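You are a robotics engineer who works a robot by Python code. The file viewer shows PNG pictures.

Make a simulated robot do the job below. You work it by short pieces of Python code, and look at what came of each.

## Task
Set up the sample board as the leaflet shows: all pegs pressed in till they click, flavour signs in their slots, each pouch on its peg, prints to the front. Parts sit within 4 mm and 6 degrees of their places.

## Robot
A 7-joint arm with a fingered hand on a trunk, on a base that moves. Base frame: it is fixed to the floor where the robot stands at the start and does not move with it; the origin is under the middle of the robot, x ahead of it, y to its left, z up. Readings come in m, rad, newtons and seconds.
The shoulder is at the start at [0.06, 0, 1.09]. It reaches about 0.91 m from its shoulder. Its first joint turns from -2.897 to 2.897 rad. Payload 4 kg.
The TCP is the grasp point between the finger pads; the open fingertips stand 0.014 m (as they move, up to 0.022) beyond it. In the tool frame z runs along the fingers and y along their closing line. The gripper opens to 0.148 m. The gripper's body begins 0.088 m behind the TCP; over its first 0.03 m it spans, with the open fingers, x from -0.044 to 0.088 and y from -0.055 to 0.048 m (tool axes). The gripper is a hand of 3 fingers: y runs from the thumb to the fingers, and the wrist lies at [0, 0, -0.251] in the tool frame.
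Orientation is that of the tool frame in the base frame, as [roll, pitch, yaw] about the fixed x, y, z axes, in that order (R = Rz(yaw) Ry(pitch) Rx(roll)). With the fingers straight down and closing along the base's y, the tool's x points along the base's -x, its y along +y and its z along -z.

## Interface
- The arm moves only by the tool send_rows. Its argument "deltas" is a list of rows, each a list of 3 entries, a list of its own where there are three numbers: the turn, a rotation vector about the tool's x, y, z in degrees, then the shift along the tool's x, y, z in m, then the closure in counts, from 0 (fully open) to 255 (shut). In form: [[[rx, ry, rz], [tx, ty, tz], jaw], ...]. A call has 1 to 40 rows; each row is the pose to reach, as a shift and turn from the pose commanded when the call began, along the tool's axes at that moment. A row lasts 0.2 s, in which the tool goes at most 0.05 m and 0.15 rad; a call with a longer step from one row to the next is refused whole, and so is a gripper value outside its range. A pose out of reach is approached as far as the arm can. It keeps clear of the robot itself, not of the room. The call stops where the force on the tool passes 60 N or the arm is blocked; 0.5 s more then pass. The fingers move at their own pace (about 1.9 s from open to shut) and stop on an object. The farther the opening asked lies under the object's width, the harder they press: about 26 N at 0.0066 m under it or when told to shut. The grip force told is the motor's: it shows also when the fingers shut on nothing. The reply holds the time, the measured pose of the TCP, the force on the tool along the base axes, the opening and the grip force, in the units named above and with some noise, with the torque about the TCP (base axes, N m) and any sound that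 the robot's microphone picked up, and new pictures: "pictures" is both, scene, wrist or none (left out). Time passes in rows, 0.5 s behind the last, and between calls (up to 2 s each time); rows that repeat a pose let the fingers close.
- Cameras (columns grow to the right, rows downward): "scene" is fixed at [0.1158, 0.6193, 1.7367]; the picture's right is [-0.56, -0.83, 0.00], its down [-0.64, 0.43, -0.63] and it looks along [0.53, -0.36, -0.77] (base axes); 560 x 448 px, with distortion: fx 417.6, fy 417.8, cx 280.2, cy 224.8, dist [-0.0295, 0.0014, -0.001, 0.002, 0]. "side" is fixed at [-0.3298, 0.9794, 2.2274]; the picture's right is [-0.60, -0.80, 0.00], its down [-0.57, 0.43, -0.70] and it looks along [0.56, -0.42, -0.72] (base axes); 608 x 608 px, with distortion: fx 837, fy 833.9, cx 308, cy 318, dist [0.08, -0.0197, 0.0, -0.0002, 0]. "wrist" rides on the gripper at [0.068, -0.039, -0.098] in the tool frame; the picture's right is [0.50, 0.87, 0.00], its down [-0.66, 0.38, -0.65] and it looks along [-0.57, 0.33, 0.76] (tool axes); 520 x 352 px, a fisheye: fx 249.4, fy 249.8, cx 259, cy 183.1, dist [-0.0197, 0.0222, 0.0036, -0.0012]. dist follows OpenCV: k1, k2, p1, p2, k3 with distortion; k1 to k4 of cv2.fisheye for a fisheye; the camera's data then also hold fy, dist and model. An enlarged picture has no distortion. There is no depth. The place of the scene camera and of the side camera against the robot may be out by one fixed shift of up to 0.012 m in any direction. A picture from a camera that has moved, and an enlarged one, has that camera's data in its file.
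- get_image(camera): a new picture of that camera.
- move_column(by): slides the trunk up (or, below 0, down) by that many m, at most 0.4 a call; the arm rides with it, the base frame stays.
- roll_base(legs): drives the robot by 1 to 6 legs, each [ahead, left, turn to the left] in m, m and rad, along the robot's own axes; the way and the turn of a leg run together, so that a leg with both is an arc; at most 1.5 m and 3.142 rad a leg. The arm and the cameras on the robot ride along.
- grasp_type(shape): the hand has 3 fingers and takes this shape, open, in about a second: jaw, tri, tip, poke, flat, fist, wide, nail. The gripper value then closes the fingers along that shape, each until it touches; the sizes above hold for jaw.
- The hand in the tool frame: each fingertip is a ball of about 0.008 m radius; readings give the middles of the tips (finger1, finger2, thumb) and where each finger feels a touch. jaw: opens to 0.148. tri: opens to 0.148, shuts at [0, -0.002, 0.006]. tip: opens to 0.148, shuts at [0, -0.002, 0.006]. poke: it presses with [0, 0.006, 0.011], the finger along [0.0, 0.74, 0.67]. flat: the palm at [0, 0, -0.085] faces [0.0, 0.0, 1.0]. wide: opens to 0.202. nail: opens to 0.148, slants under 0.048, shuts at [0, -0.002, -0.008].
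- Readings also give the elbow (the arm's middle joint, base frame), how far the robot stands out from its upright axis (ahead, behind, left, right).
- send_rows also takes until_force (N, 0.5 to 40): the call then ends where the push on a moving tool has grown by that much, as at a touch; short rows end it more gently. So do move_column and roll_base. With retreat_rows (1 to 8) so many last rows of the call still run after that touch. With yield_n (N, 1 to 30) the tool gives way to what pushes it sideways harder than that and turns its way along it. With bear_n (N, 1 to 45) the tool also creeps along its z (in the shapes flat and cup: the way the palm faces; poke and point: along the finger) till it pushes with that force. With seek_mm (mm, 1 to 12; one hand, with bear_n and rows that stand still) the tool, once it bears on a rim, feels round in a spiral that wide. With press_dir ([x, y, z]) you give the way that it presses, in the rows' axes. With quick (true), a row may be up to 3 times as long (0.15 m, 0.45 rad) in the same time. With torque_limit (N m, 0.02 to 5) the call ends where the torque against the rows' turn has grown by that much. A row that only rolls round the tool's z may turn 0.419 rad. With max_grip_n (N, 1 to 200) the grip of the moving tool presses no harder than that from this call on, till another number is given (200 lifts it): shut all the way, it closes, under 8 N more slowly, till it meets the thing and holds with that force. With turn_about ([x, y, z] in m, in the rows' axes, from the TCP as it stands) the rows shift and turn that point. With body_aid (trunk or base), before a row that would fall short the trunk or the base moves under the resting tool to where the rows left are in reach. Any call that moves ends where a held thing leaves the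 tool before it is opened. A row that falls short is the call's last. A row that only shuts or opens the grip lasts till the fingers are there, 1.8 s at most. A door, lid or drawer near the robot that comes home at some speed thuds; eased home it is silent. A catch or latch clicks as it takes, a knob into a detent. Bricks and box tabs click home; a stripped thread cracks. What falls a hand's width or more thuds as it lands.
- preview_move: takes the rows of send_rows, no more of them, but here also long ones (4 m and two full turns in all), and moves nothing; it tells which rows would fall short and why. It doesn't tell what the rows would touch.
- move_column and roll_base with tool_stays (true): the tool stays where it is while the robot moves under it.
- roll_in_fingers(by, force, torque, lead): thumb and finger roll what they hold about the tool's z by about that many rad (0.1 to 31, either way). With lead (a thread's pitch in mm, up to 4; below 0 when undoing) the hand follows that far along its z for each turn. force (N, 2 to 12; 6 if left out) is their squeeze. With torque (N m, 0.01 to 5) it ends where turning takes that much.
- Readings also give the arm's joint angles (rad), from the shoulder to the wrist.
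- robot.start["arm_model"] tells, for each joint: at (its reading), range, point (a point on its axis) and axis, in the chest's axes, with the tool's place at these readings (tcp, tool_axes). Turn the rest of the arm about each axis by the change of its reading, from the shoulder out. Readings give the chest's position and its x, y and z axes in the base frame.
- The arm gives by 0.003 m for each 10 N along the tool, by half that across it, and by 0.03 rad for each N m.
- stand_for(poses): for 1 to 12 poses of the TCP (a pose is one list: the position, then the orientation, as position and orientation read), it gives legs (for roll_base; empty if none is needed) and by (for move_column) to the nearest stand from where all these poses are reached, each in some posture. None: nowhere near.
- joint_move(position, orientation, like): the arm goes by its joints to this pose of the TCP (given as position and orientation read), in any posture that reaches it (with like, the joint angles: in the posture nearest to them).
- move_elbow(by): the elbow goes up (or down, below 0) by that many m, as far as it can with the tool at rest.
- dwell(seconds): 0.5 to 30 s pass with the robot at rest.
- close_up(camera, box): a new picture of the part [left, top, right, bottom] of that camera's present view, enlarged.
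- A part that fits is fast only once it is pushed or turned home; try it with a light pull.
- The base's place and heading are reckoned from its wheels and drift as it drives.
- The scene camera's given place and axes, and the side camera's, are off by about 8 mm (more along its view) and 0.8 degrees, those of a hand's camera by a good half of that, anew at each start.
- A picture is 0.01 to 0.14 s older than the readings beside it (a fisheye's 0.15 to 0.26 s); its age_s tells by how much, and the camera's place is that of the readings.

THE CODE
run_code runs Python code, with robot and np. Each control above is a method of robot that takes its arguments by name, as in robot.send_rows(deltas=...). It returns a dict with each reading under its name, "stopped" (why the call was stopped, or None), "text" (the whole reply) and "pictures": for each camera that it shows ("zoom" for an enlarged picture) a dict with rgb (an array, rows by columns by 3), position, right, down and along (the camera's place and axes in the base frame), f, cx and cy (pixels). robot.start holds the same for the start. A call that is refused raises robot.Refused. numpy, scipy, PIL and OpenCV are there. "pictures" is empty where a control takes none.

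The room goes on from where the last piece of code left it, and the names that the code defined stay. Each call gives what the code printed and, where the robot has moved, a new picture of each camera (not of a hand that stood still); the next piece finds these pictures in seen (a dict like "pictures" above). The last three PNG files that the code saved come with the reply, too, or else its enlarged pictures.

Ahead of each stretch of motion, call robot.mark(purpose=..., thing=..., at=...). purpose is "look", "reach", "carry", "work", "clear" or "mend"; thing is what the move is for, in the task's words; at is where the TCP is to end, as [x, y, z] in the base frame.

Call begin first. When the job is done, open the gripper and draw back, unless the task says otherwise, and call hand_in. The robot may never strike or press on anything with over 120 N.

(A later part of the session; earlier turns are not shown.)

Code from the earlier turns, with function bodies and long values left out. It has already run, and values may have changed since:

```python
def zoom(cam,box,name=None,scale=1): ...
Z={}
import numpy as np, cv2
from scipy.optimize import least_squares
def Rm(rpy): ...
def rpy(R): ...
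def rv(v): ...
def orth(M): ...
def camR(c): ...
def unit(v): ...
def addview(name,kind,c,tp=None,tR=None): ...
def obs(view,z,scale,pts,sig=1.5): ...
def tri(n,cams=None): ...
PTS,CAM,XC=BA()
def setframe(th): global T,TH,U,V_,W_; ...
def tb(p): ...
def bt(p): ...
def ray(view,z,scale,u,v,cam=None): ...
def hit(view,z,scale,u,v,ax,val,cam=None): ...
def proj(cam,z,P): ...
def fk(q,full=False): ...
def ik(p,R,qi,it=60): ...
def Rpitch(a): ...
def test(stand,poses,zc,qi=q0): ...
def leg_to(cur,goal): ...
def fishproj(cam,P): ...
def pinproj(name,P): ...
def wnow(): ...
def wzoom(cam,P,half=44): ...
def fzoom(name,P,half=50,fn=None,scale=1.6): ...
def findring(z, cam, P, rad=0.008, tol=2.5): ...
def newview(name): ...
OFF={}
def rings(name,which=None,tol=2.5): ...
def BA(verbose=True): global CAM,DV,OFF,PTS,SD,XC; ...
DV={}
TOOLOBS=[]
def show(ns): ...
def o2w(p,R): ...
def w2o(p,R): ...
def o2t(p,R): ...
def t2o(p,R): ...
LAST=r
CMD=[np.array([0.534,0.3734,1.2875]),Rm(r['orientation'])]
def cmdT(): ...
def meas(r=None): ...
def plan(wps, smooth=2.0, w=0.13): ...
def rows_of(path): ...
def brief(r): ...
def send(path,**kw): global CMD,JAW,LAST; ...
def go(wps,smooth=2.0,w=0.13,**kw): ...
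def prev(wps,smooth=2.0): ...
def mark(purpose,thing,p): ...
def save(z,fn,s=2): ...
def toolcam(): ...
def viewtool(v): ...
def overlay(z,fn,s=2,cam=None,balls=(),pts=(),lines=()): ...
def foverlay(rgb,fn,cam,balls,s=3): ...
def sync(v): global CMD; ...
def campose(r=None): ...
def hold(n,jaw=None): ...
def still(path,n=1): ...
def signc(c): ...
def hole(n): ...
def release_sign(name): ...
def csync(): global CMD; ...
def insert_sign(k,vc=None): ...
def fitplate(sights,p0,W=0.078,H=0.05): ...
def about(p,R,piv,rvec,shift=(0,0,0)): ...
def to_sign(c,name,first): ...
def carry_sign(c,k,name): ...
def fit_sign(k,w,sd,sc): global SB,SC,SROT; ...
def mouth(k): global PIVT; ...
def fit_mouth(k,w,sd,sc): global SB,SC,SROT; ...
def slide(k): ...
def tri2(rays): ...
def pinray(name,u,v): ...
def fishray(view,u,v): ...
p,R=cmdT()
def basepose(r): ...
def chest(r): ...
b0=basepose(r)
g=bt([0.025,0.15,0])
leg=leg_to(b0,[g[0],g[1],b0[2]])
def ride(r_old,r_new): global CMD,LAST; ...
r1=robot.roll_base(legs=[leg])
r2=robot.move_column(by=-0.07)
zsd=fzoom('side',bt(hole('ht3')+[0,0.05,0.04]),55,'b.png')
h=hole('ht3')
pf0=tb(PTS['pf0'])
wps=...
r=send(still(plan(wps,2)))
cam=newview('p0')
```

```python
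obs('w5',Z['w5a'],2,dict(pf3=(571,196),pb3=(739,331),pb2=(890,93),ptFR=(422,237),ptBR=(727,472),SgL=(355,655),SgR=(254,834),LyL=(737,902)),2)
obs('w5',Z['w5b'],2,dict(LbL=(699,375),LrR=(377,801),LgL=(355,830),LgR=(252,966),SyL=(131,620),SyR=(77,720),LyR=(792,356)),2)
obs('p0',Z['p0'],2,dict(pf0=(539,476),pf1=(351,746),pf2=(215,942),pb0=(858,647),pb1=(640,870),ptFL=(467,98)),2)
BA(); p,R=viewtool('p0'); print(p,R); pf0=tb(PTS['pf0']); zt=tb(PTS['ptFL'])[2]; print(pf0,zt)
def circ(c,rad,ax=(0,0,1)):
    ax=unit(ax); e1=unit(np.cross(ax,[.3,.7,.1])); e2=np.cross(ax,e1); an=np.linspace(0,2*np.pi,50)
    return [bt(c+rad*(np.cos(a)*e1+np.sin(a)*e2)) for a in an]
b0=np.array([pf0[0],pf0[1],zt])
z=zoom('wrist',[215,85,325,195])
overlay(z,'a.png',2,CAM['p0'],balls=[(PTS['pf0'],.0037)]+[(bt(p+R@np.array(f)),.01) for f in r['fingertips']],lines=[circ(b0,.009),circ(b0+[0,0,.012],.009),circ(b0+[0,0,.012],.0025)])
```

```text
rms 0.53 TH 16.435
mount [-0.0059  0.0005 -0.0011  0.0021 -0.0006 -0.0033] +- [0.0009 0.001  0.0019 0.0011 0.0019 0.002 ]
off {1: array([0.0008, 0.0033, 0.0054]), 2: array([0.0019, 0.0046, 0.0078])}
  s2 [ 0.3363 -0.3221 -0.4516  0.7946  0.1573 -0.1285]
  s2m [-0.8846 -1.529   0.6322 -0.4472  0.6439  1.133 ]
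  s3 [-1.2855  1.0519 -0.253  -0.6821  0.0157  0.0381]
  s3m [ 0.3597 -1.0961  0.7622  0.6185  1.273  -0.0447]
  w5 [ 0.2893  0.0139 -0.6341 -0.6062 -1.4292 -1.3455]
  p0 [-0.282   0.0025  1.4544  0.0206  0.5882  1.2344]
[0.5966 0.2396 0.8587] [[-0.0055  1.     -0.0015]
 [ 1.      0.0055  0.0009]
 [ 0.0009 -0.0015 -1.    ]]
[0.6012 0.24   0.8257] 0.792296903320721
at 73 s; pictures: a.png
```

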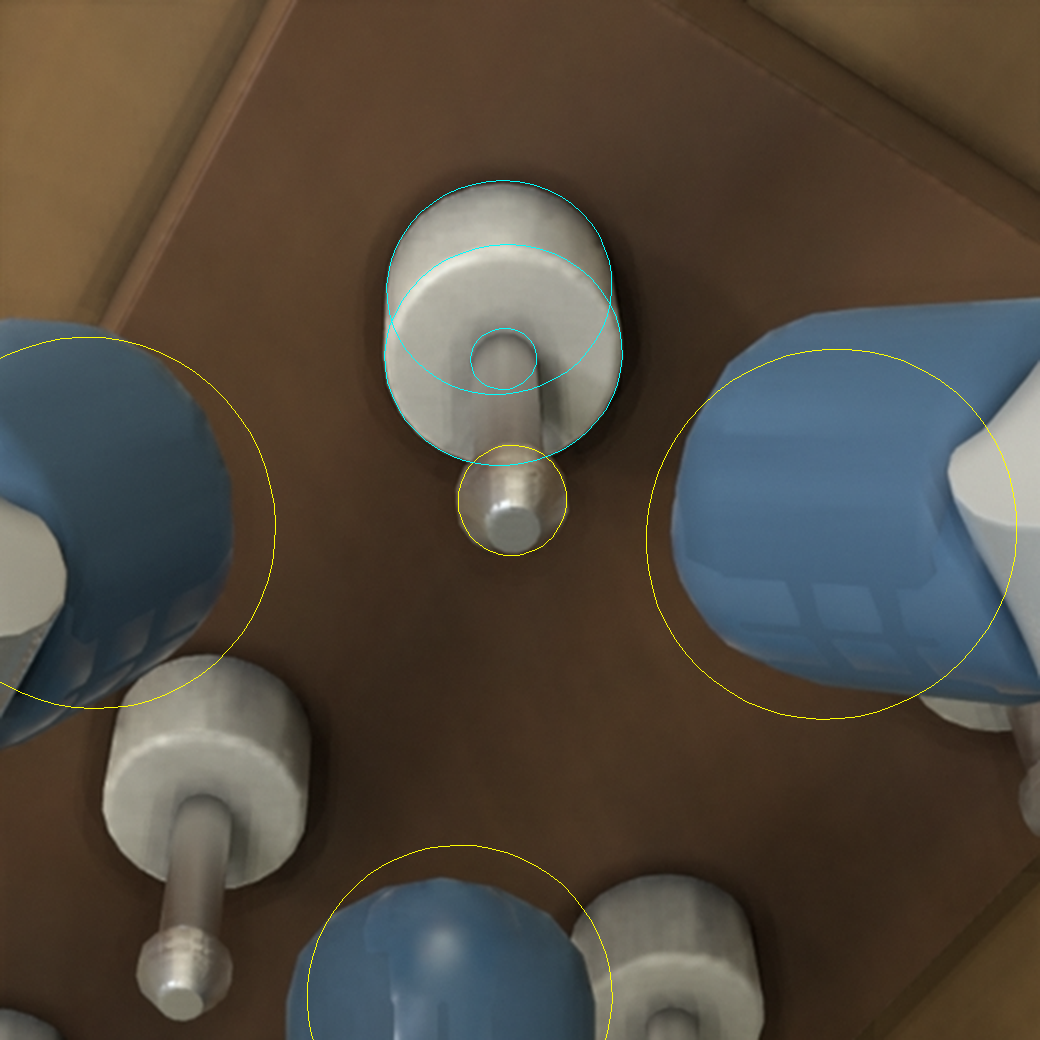

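```python
c=proj(toolcam(),z,np.array([0,0,0.006]))[0]+np.array([-12,-2])/2
TOOLOBS.append((np.array([0,0,0.006]),(c[0]-z['cx'])/z['f'],(c[1]-z['cy'])/z['f'],0.003))
BA(); sync('p0'); pf0=tb(PTS['pf0']); zt=tb(PTS['ptFL'])[2]; print(cmdT()[0],pf0,zt)
G=np.array([pf0[0],pf0[1],zt+0.0155])
mark('reach','peg',G)
r=send(plan([(G+[0,0,0.025],Rpitch(0),208,0.005),(G+[0,0,0.004],None,None,0.005),(G+[0,0,-0.003],None,None,0.0015)],1),until_force=2.5)
print(campose()[0]-G)
cam=newview('p1')
Z['p1']=zoom('wrist',[175,60,355,240]); overlay(Z['p1'],'a.png',2,cam,pts=[PTS[n] for n in PTS if n[:2] in('pf','pb')])
z=fzoom('side',bt(G),30,'b.png')
```

```text
rms 0.53 TH 16.423
mount [-0.0055  0.001  -0.0014  0.0021 -0.0009 -0.0031] +- [0.0007 0.0006 0.0011 0.0011 0.0018 0.0019]
off {1: array([0.0004, 0.0033, 0.0055]), 2: array([0.0014, 0.0046, 0.0079])}
  s2 [ 0.2697 -0.3571 -0.4552  0.7954  0.164  -0.1387]
  s2m [-0.9379 -1.569   0.6213 -0.4404  0.6429  1.1225]
  s3 [-1.3677  0.9781 -0.2707 -0.6936  0.03    0.0455]
  s3m [ 0.291  -1.174   0.7348  0.6071  1.2852 -0.0391]
  w5 [ 0.263  -0.0202 -0.5948 -0.5427 -1.4423 -1.3223]
  p0 [-0.2578  0.0367  1.4259  0.032   0.5841  1.2365]
sync [-3.3  0.6 -2.4] [0.9 1.5 2.3]
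[0.596  0.2399 0.8586] [0.6012 0.2406 0.8259] 0.7925343271980494
t 76.4 stop stopped in row 13: the force on the tool changed by as much as was asked; the commanded pose now lies on the row's line, as far along as the tool got | tcp [0.6031 0.2407 0.81  ] err mm [0. 0. 0.] rot mrad [-2.  -1.6  6.4] | F [-0.8  0.6  0.8] w 0.0292 gf 0.1
    fingertips: [[0.0189, 0.0102, 0.0058], [-0.0194, 0.0111, 0.0053], [-0.0002, -0.0222, 0.0062]]
    touch: [[0.0185, 0.011, 0.0144], -, -]
    joint angles: [-0.321, 0.855, -0.206, 1.538, 0.223, 0.77, 0.014]
    joints allow a turn about the tool's z of: [3.491, -3.84]
    trunk travel left (down, up): [-0.511, 0.079]
    stopped in row 13: the force on the tool changed by as much as was asked; the commanded pose now lies on the row's line, as far along as the tool got
[ 0.0008 -0.001   0.0013]
at 76 s; pictures: scene, wrist, side, a.png, b.png
```

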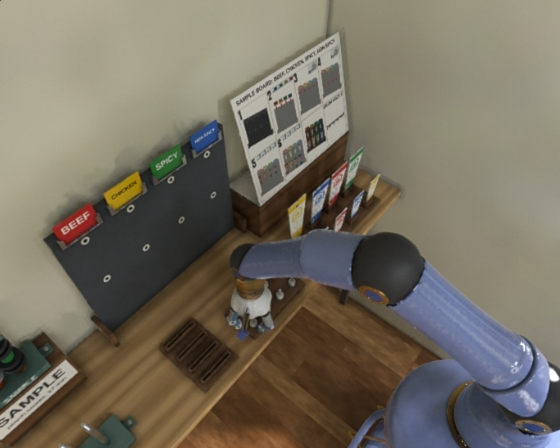

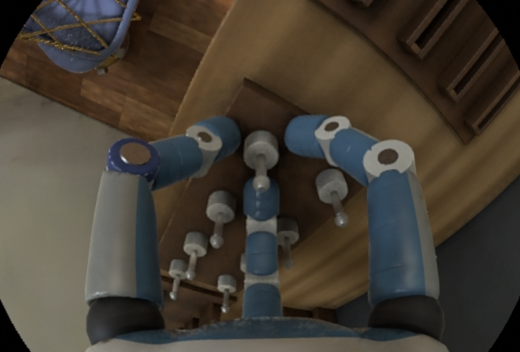

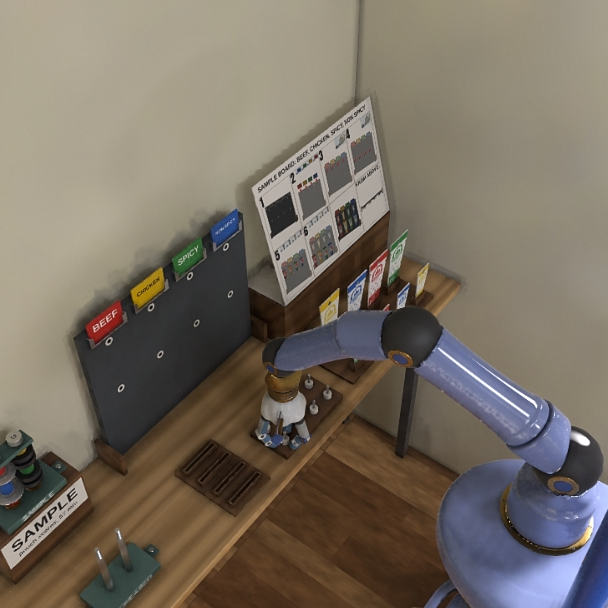

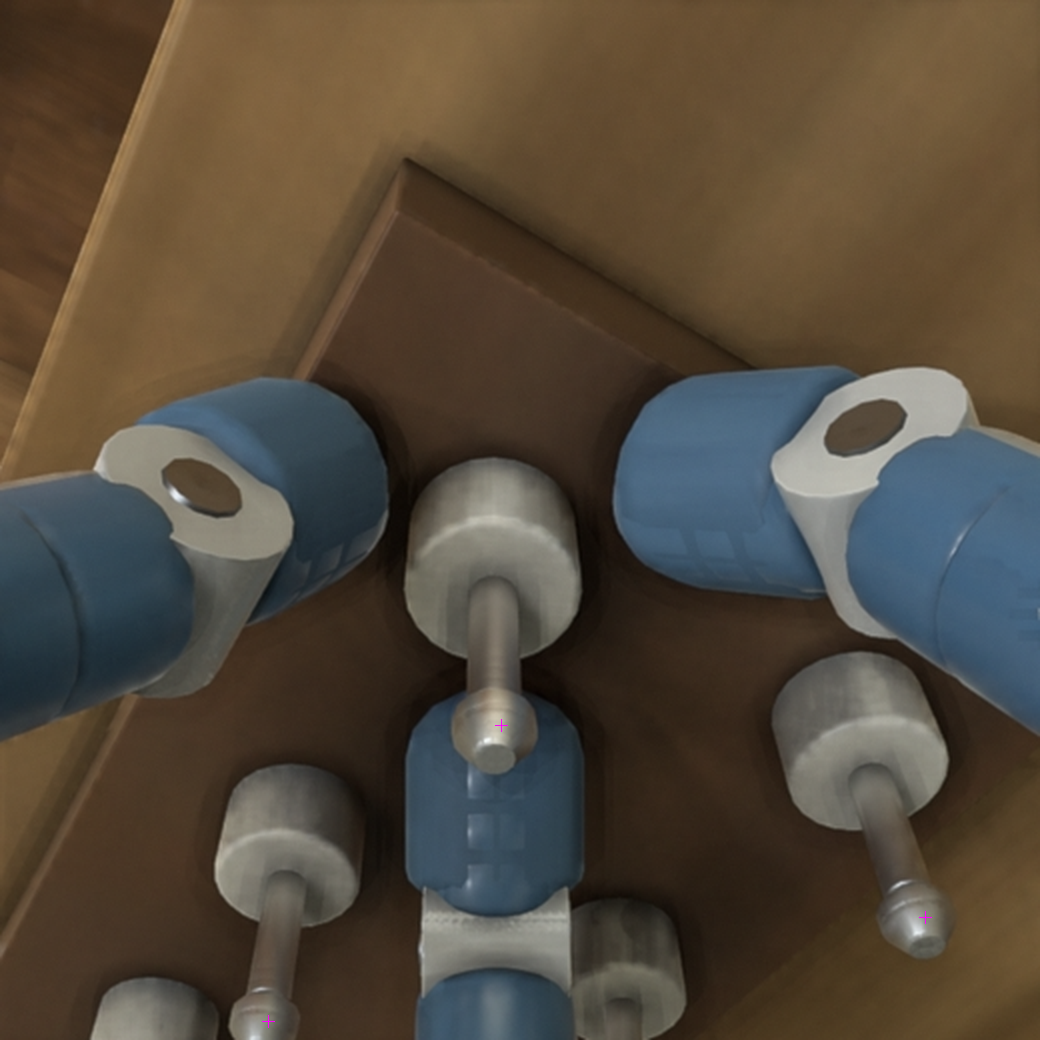

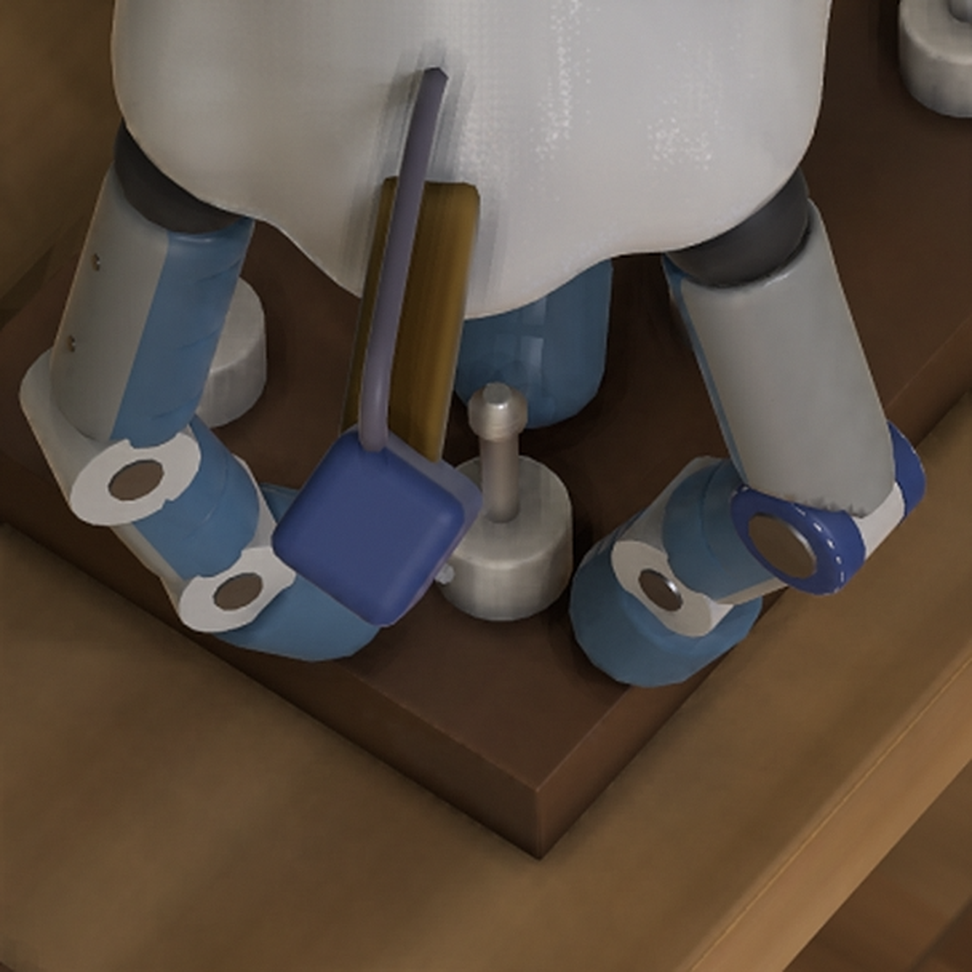

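```python
obs('p1',Z['p1'],2,dict(pf0=(495,730),pf1=(264,1024),pb0=(916,918),ptFL=(398,213)),2.5)
BA(); sync('p1'); p,R=cmdT(); pf0=tb(PTS['pf0']); zt=tb(PTS['ptFL'])[2]; print(p-[pf0[0],pf0[1],zt])
r=send(hold(3,255),max_grip_n=25)
cam=newview('p2')
Z['p2']=zoom('wrist',[205,95,315,205]); save(Z['p2'],'a.png')
z=fzoom('side',bt(G),30,'b.png')
```

```text
rms 0.52 TH 16.424
mount [-0.0055  0.001  -0.0015  0.0021 -0.0008 -0.0031] +- [0.0007 0.0006 0.0011 0.0011 0.0018 0.0019]
off {1: array([0.0005, 0.0034, 0.0055]), 2: array([0.0014, 0.0049, 0.0078])}
  s2m [-0.9306 -1.573   0.5975 -0.4476  0.6546  1.1102]
  s3 [-1.368   0.9696 -0.2708 -0.6968  0.0285  0.0457]
  s3m [ 0.2913 -1.1823  0.7341  0.6046  1.2827 -0.0388]
  w5 [ 0.3304 -0.3375 -0.6261 -0.5818 -1.4253 -1.2834]
  p0 [-0.2009 -0.2848  1.3655 -0.0321  0.603   1.2576]
  p1 [-0.1223  0.6581  0.3002  0.156  -0.1572 -0.0515]
sync [-1.1 -0.4 -0.3] [3.1 0.7 7.1]
[0.0009 0.     0.0172]
t 77.5 stop None | tcp [0.603  0.2397 0.8109] err mm [ 1.  -0.9  1.2] rot mrad [-5.1 -2.3 -0.7] | F [-0.8  0.4 -0.3] w 0.0159 gf 19.3
    mean force: [-0.38, 0.09, 1.42]
    fingertips: [[0.0141, 0.0071, 0.0059], [-0.0107, 0.0071, 0.0063], [0.0011, -0.0155, 0.0053]]
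    touch: [[0.0096, 0.0052, 0.0058], [-0.0058, 0.0036, 0.0062], [0.0006, -0.0093, 0.0063]]
    joint angles: [-0.321, 0.853, -0.208, 1.543, 0.223, 0.768, 0.014]
    joints allow a turn about the tool's z of: [3.491, -3.84]
    trunk travel left (down, up): [-0.511, 0.079]
at 77 s; pictures: scene, wrist, side, a.png, b.png
```

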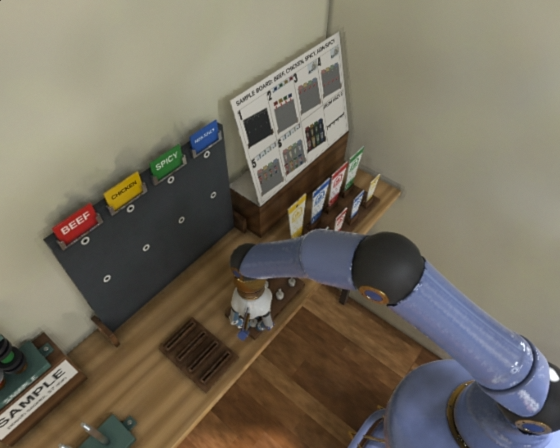

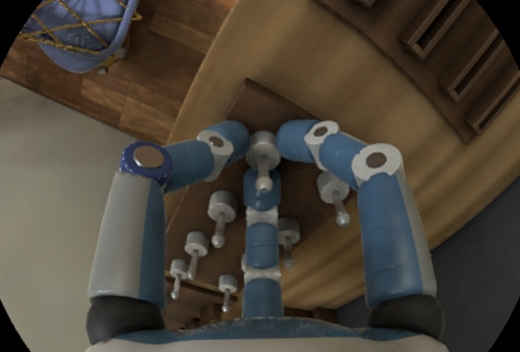

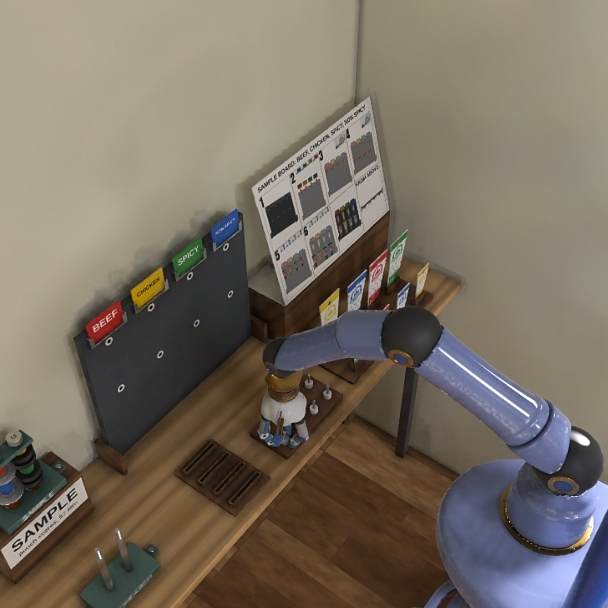

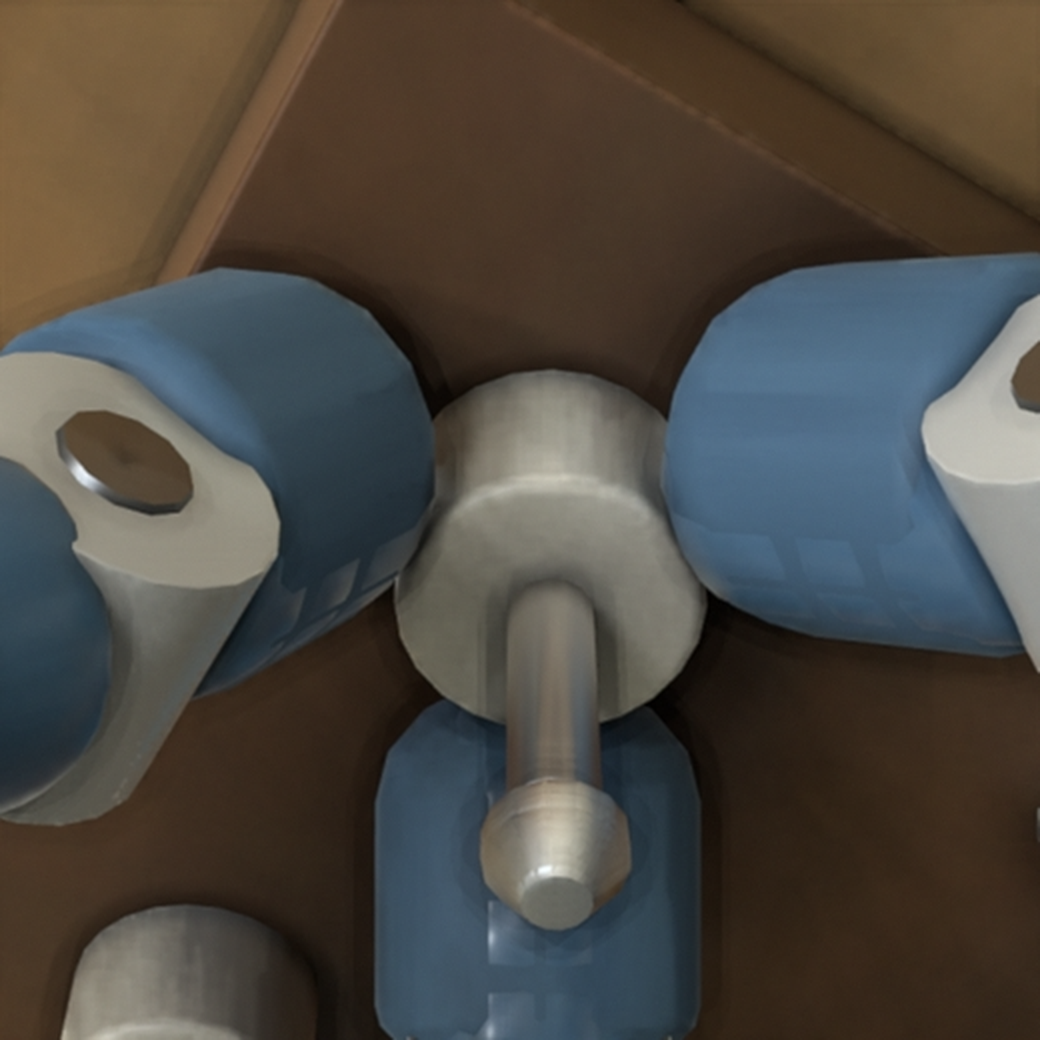

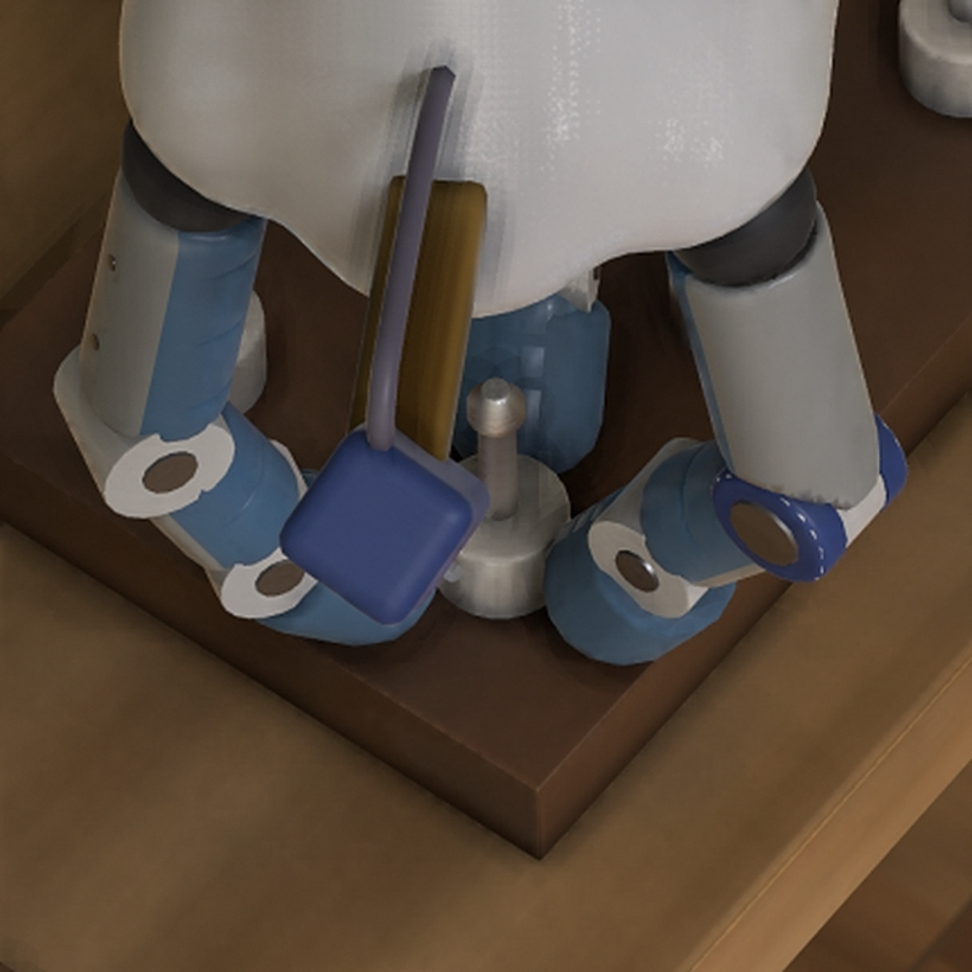

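```python
h=hole('ht0'); mark('carry','peg',h+[-0.017,0,0])
p,R=cmdT()
r=go([(p+[0,0,0.012],None,None,0.005),(p+[0,0,0.035],None,None,0.012)],1)
cam=newview('p3')
Z['p3']=zoom('wrist',[205,95,315,205]); save(Z['p3'],'a.png')
z=fzoom('side',bt(G+[0,0,0.03]),30,'b.png')
```

```text
t 79.2 stop None | tcp [0.6036 0.2405 0.8462] err mm [ 1.5 -0.2  1.5] rot mrad [-5.1 -2.3 -0.7] | F [-0.6 -0.6 -0.5] w 0.0151 gf 17.5
    fingertips: [[0.0131, 0.0075, 0.0045], [-0.011, 0.0055, 0.0052], [-0.0001, -0.0127, 0.0045]]
    touch: [[0.0095, 0.0062, 0.0051], [-0.0061, 0.0042, 0.0056], [0.0007, -0.0082, 0.005]]
    joint angles: [-0.328, 0.789, -0.218, 1.538, 0.208, 0.836, 0.026]
    joints allow a turn about the tool's z of: [3.491, -3.84]
    trunk travel left (down, up): [-0.511, 0.079]
at 79 s; pictures: scene, wrist, side, a.png, b.png
```

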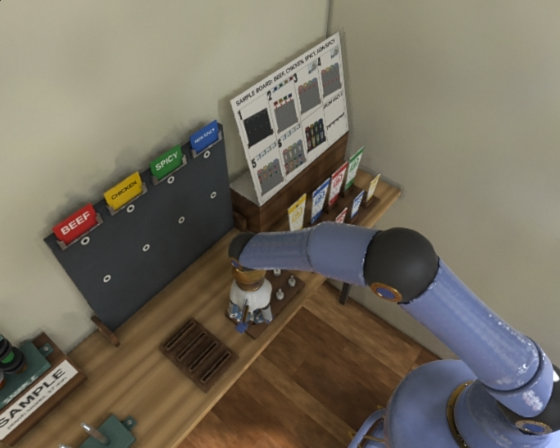

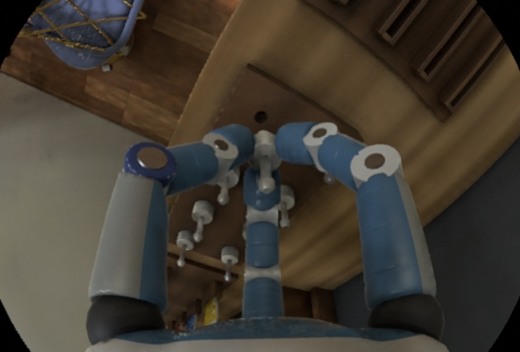

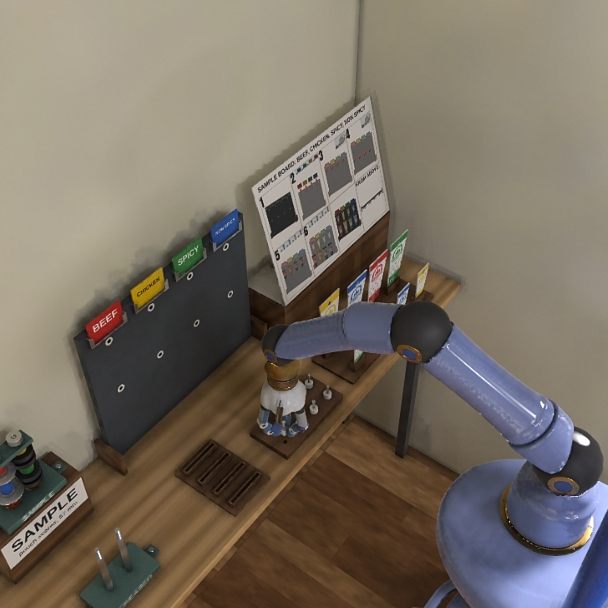

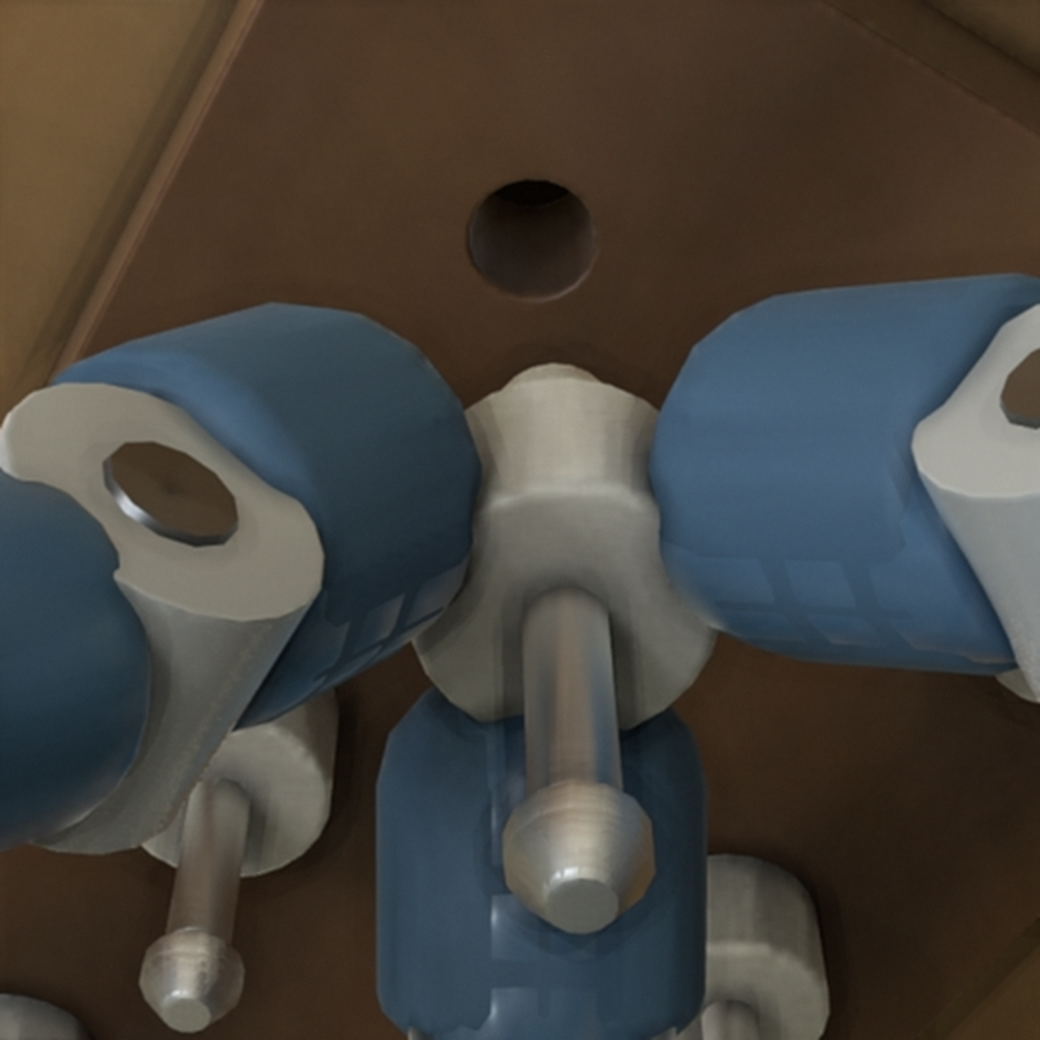

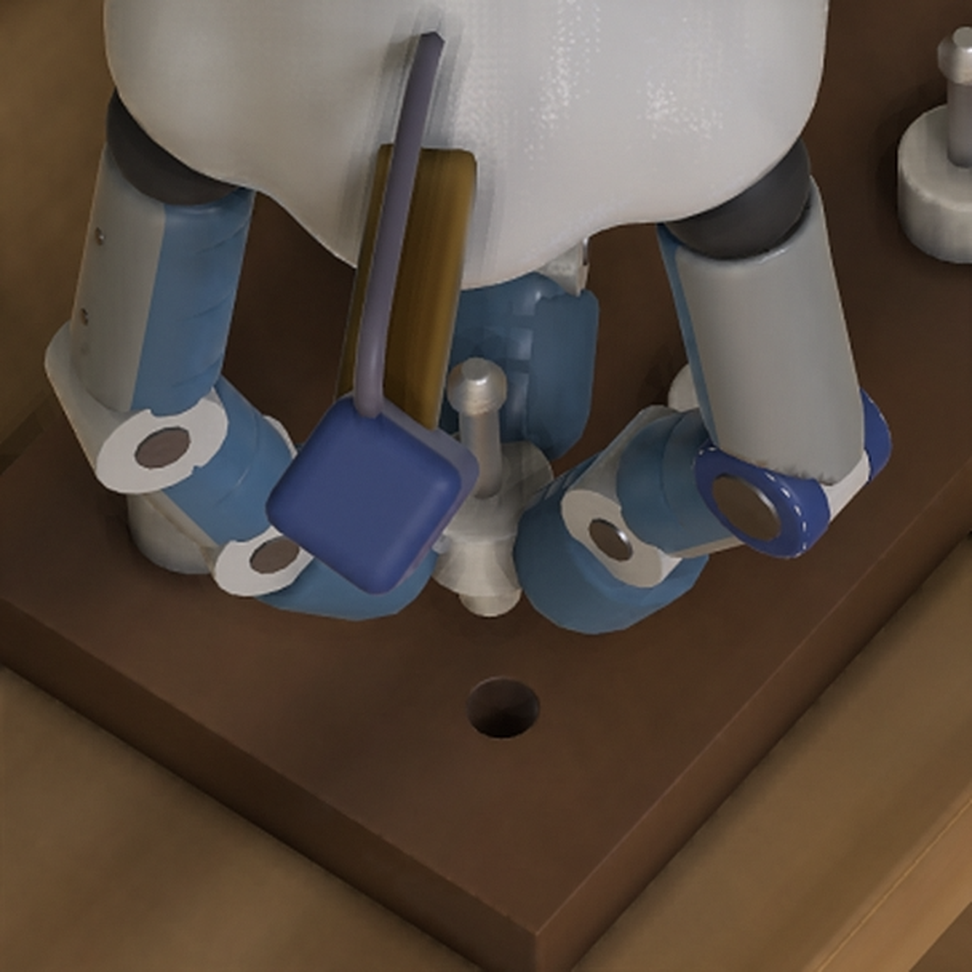

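```python
p,R=cmdT()
H=h+[-0.037,0,0]
wps=[(p+[0.01,0,0.03],None,None,0.03),(H+[-0.04,0,0],Rpitch(90),None,0.044),(H+[-0.007,0,0],None,None,0.02),(H,None,None,0.006)]
print(robot.preview_move(deltas=rows_of(plan(wps,2)))['text'])
q=np.array(r['joint angles']); c0,A0=chest(r)
for pk,Rk,jk in plan(wps,2):
    q,e=ik(A0.T@(pk-c0),A0.T@Rk,q); print(np.round(q,2),round(e,4))
```

```text
every row is in reach
fingertips at the last pose, as now bent (base frame): [[0.669, 0.645, 1.108], [0.675, 0.622, 1.106], [0.673, 0.633, 1.087]]
[-0.32  0.78 -0.22  1.53  0.21  0.85  0.02] 0.0
[-0.34  0.76 -0.23  1.52  0.2   0.86  0.03] 0.0
[-0.37  0.7  -0.24  1.55  0.19  0.79  0.06] 0.0
[-0.43  0.65 -0.27  1.61  0.17  0.66  0.11] 0.0
[-0.5   0.61 -0.3   1.66  0.14  0.53  0.17] 0.0
[-0.59  0.58 -0.36  1.7   0.1   0.4   0.24] 0.0
[-0.7   0.58 -0.45  1.74  0.06  0.27  0.33] 0.0001
[-0.83  0.6  -0.58  1.76  0.04  0.15  0.42] 0.0001
[-0.97  0.65 -0.72  1.77  0.04  0.03  0.49] 0.0
[-1.09  0.73 -0.86  1.76  0.09 -0.08  0.55] 0.0001
[-1.18  0.84 -0.98  1.74  0.16 -0.17  0.6 ] 0.0001
[-1.24  0.96 -1.09  1.71  0.26 -0.24  0.63] 0.0001
[-1.28  1.1  -1.19  1.65  0.38 -0.29  0.66] 0.0001
[-1.28  1.23 -1.28  1.57  0.5  -0.3   0.68] 0.0001
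[-1.24  1.3  -1.32  1.49  0.57 -0.28  0.68] 0.0
[-1.2   1.32 -1.32  1.42  0.58 -0.26  0.68] 0.0
[-1.18  1.33 -1.33  1.39  0.59 -0.24  0.68] 0.0002
[-1.17  1.33 -1.33  1.38  0.59 -0.24  0.68] 0.0
at 79 s; pictures: scene, wrist, side
```

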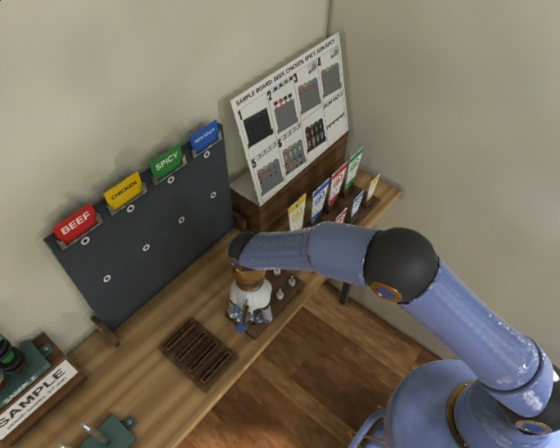

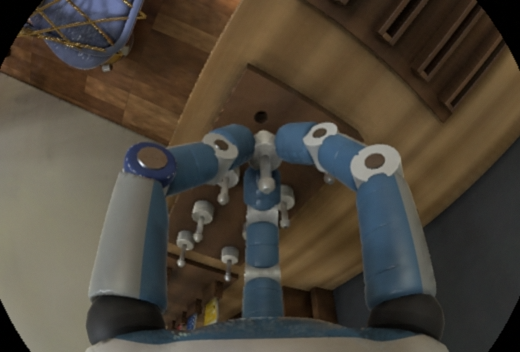

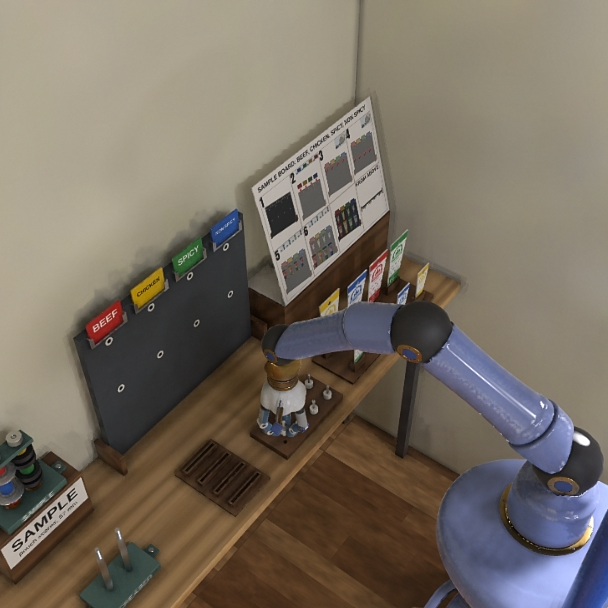

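```python
r=send(still(plan(wps,2)))
def pegview(v,n):
    cam=newview(v); rings(v)
    Z[v]=zoom('wrist',[205,85,315,195]); save(Z[v],'a.png')
    Z[v+'side']=fzoom('side',bt(hole(n)+[-0.02,0,0]),30,'b.png')
    Z[v+'scene']=fzoom('scene',bt(hole(n)+[-0.02,0,0]),30,'c.png',1.8)
    print(campose()[0]-hole(n))
pegview('q0','ht0')
```

```text
t 83.0 stop None | tcp [0.8207 0.4223 1.0996] err mm [ 1.2 -0.4  1.5] rot mrad [-11.   -0.8  -4.7] | F [0.1 0.3 0.1] w 0.0148 gf 24.8
    fingertips: [[0.0116, 0.0081, 0.0055], [-0.0113, 0.0072, 0.0044], [0.001, -0.0124, 0.0046]]
    touch: [[0.0081, 0.0057, 0.0043], [-0.0058, 0.0051, 0.0054], [-0.0001, -0.0083, 0.0049]]
    joint angles: [-1.173, 1.337, -1.339, 1.374, 0.6, -0.227, 0.672]
    joints allow a turn about the tool's z of: [5.236, -6.109]
    trunk travel left (down, up): [-0.511, 0.079]
[('ht1', array([14.5, -5.6]), 1.1), ('hb0', array([14. ,  5.3]), 1.05), ('hb1', array([18.9, -1. ]), 1.09), ('hb2', array([13.1, -4. ]), 1.11), ('hb3', array([ 9.4, -4.2]), 1.12)]
[-0.0361 -0.001   0.0008]
at 83 s; pictures: scene, wrist, side, a.png, b.png, c.png
```

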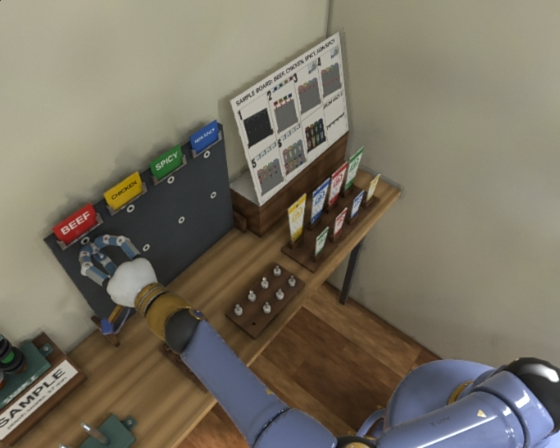

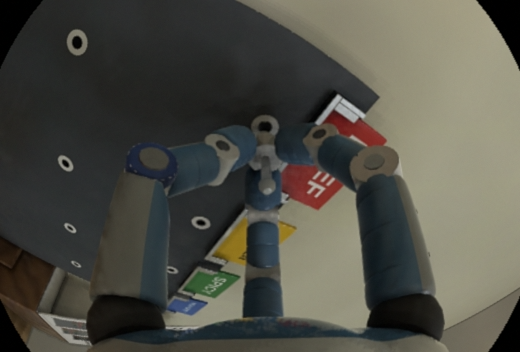

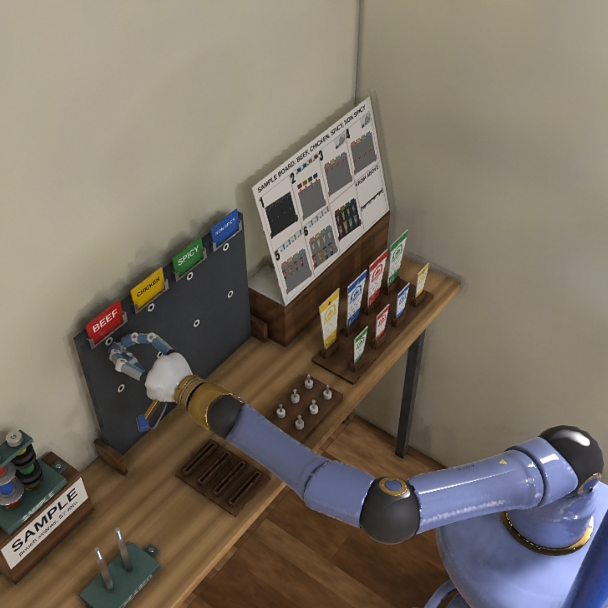

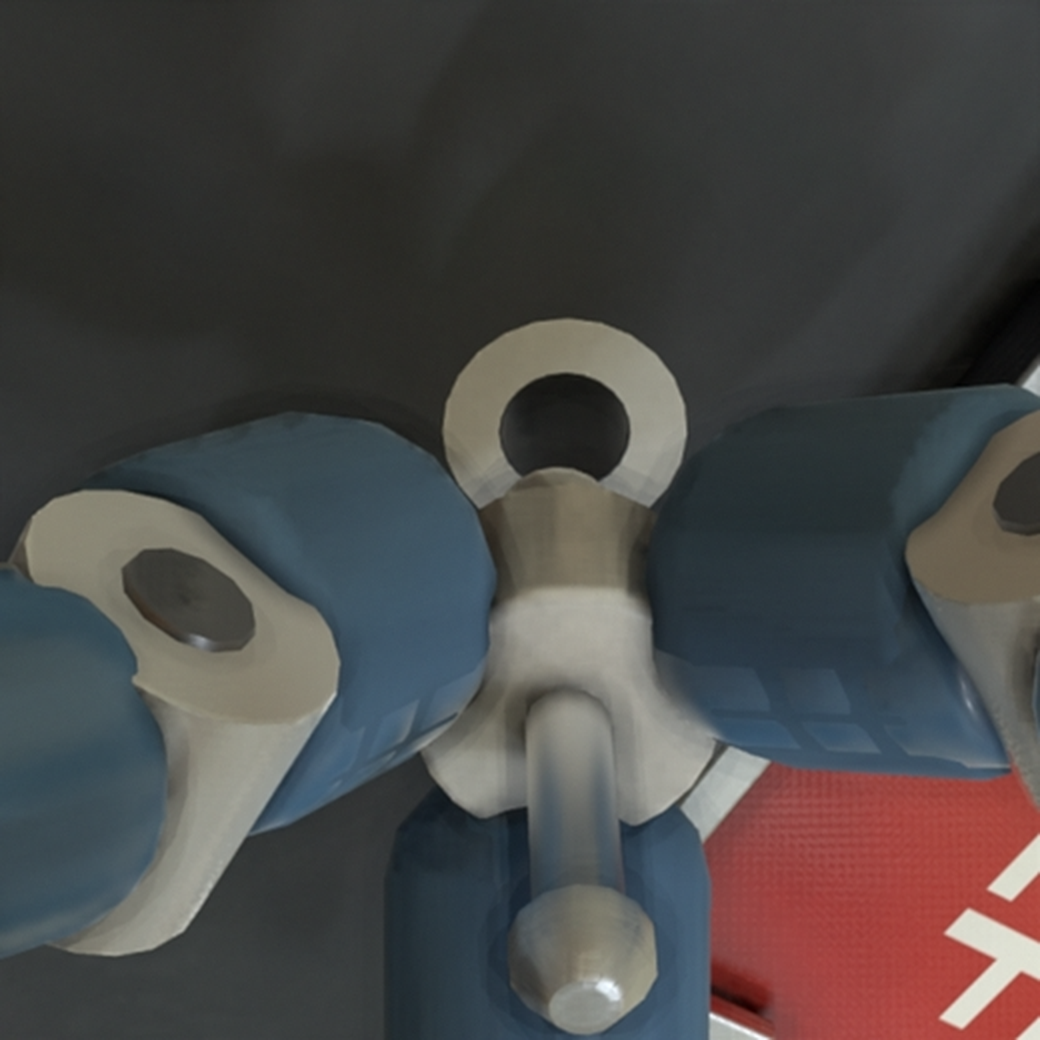

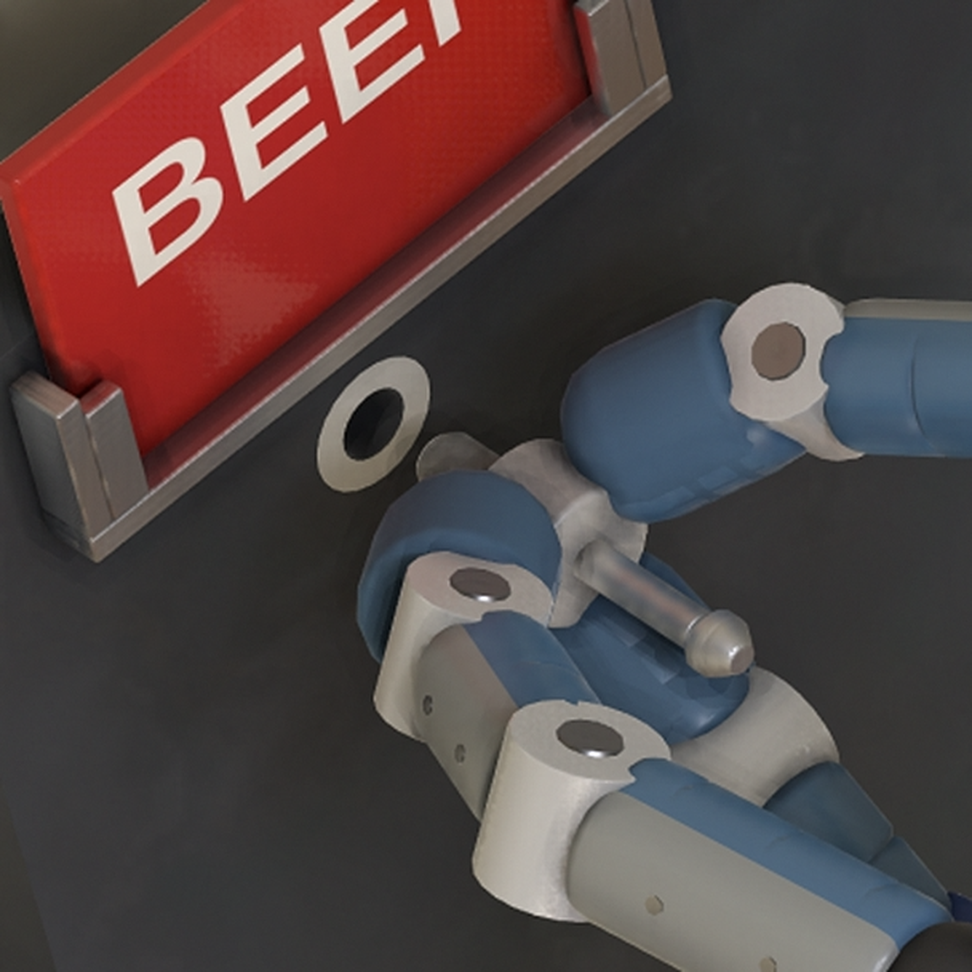

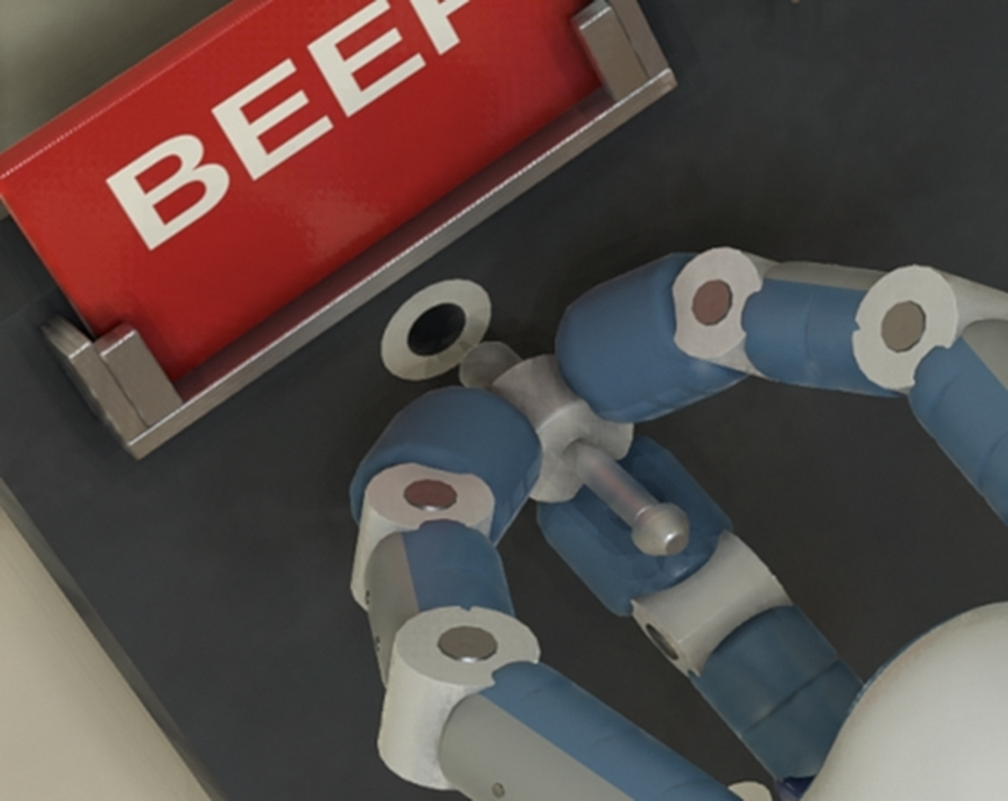

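```python
PS=dict(ball=0.0334,tip=0.0372,base=0.012,shank=-0.009)
def fitpeg(v,n,w,sd,sc,doBA=True,free=False):
    global PB,PA_
    if 'hole' in w: obs(v,Z[v],2,{n:w['hole']},1.5)
    if doBA:
        for c,z,s,d in ((v,Z[v],2,w),('side',Z[v+'side'],1.6,sd),('scene',Z[v+'scene'],1.8,sc)):
            if 'ball' in d: obs(c,z,s,{v+'ball':d['ball']},2)
        BA(False)
    else: pnp(v)
    h=hole(n)
    sights=[(k,ray(c,z,s,*uv)) for c,z,s,d in ((v,Z[v],2,w),('side',Z[v+'side'],1.6,sd),('scene',Z[v+'scene'],1.8,sc)) for k,uv in d.items() if k in PS]
    def f(x):
        a=unit([-1,x[3],x[4]]); out=[]; ps=dict(PS)
        if free: ps['shank']=x[5]; ps['tip']=x[6]
        for k,(o,d) in sights:
            q=x[:3]+a*ps[k]-tb(o); d=tb(d); out+=list((q-d*(q@d))*1000*(0.5 if k in('shank','base') else 1))
        return out+[(x[5]+.009)*10,(x[6]-.037)*10]
    s=least_squares(f,np.r_[h+[-.02,0,0],0,0,-.009,.037]); x=s.x
    print('res',np.round(np.linalg.norm(np.reshape(s.fun[:-2],(-1,3)),axis=1),2),x[5:] if free else '')
    PB=x[:3]; PA_=unit([-1,x[3],x[4]]); p,R=viewtool(v)
    print('collar bottom',(PB-h)*1000,'shank tip',(PB-PA_*0.010-h)*1000,'tilt deg v,w',np.degrees(x[3:5]),'| in tool',R.T@(PB-p)*1000,np.degrees(R.T@PA_)[:2],'| tcp',(p-h)*1000)
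def pegover(v):
    L=[circ(PB,.009,PA_),circ(PB+.012*PA_,.009,PA_),circ(PB+.012*PA_,.0025,PA_),circ(PB+PS['tip']*PA_,.0018,PA_),circ(PB-.010*PA_,.003,PA_),circ(PB-.008*PA_,.004,PA_)]
    for c,z,s,fn in ((v,Z[v],2,'a.png'),('side',Z[v+'side'],1.6,'b.png'),('scene',Z[v+'scene'],1.8,'c.png')):
        overlay(z,fn,s,CAM[c],balls=[(bt(PB+PS['ball']*PA_),.0038)],lines=L)
fitpeg('q0','ht0',dict(hole=(565,430),ball=(583,955),tip=(586,1006),base=(568,728)),dict(ball=(720,643),tip=(741,658),shank=(449,461)),dict(ball=(660,528),tip=(676,541),shank=(486,367)),free=True)
print(DV['q0']*1000, XC[12:18]); pegover('q0')
```

```text
res [0.09 0.16 0.34 0.12 0.14 0.07 0.22 0.15 0.17] [-0.0103  0.037 ]
collar bottom [-21.6171  -0.649    0.1035] shank tip [-11.6204  -0.9053   0.082 ] tilt deg v,w [1.4688 0.1238] | in tool [ 0.6266  1.3294 15.4906] [1.1076 0.1977] | tcp [-37.1099  -1.1889  -1.2385]
[-1.0839  0.0955 -0.6791 -0.5375  0.7951 -0.5827] [-0.0049  0.0007 -0.0028  0.0019 -0.0006 -0.0034]
at 83 s; pictures: a.png, b.png, c.png
```

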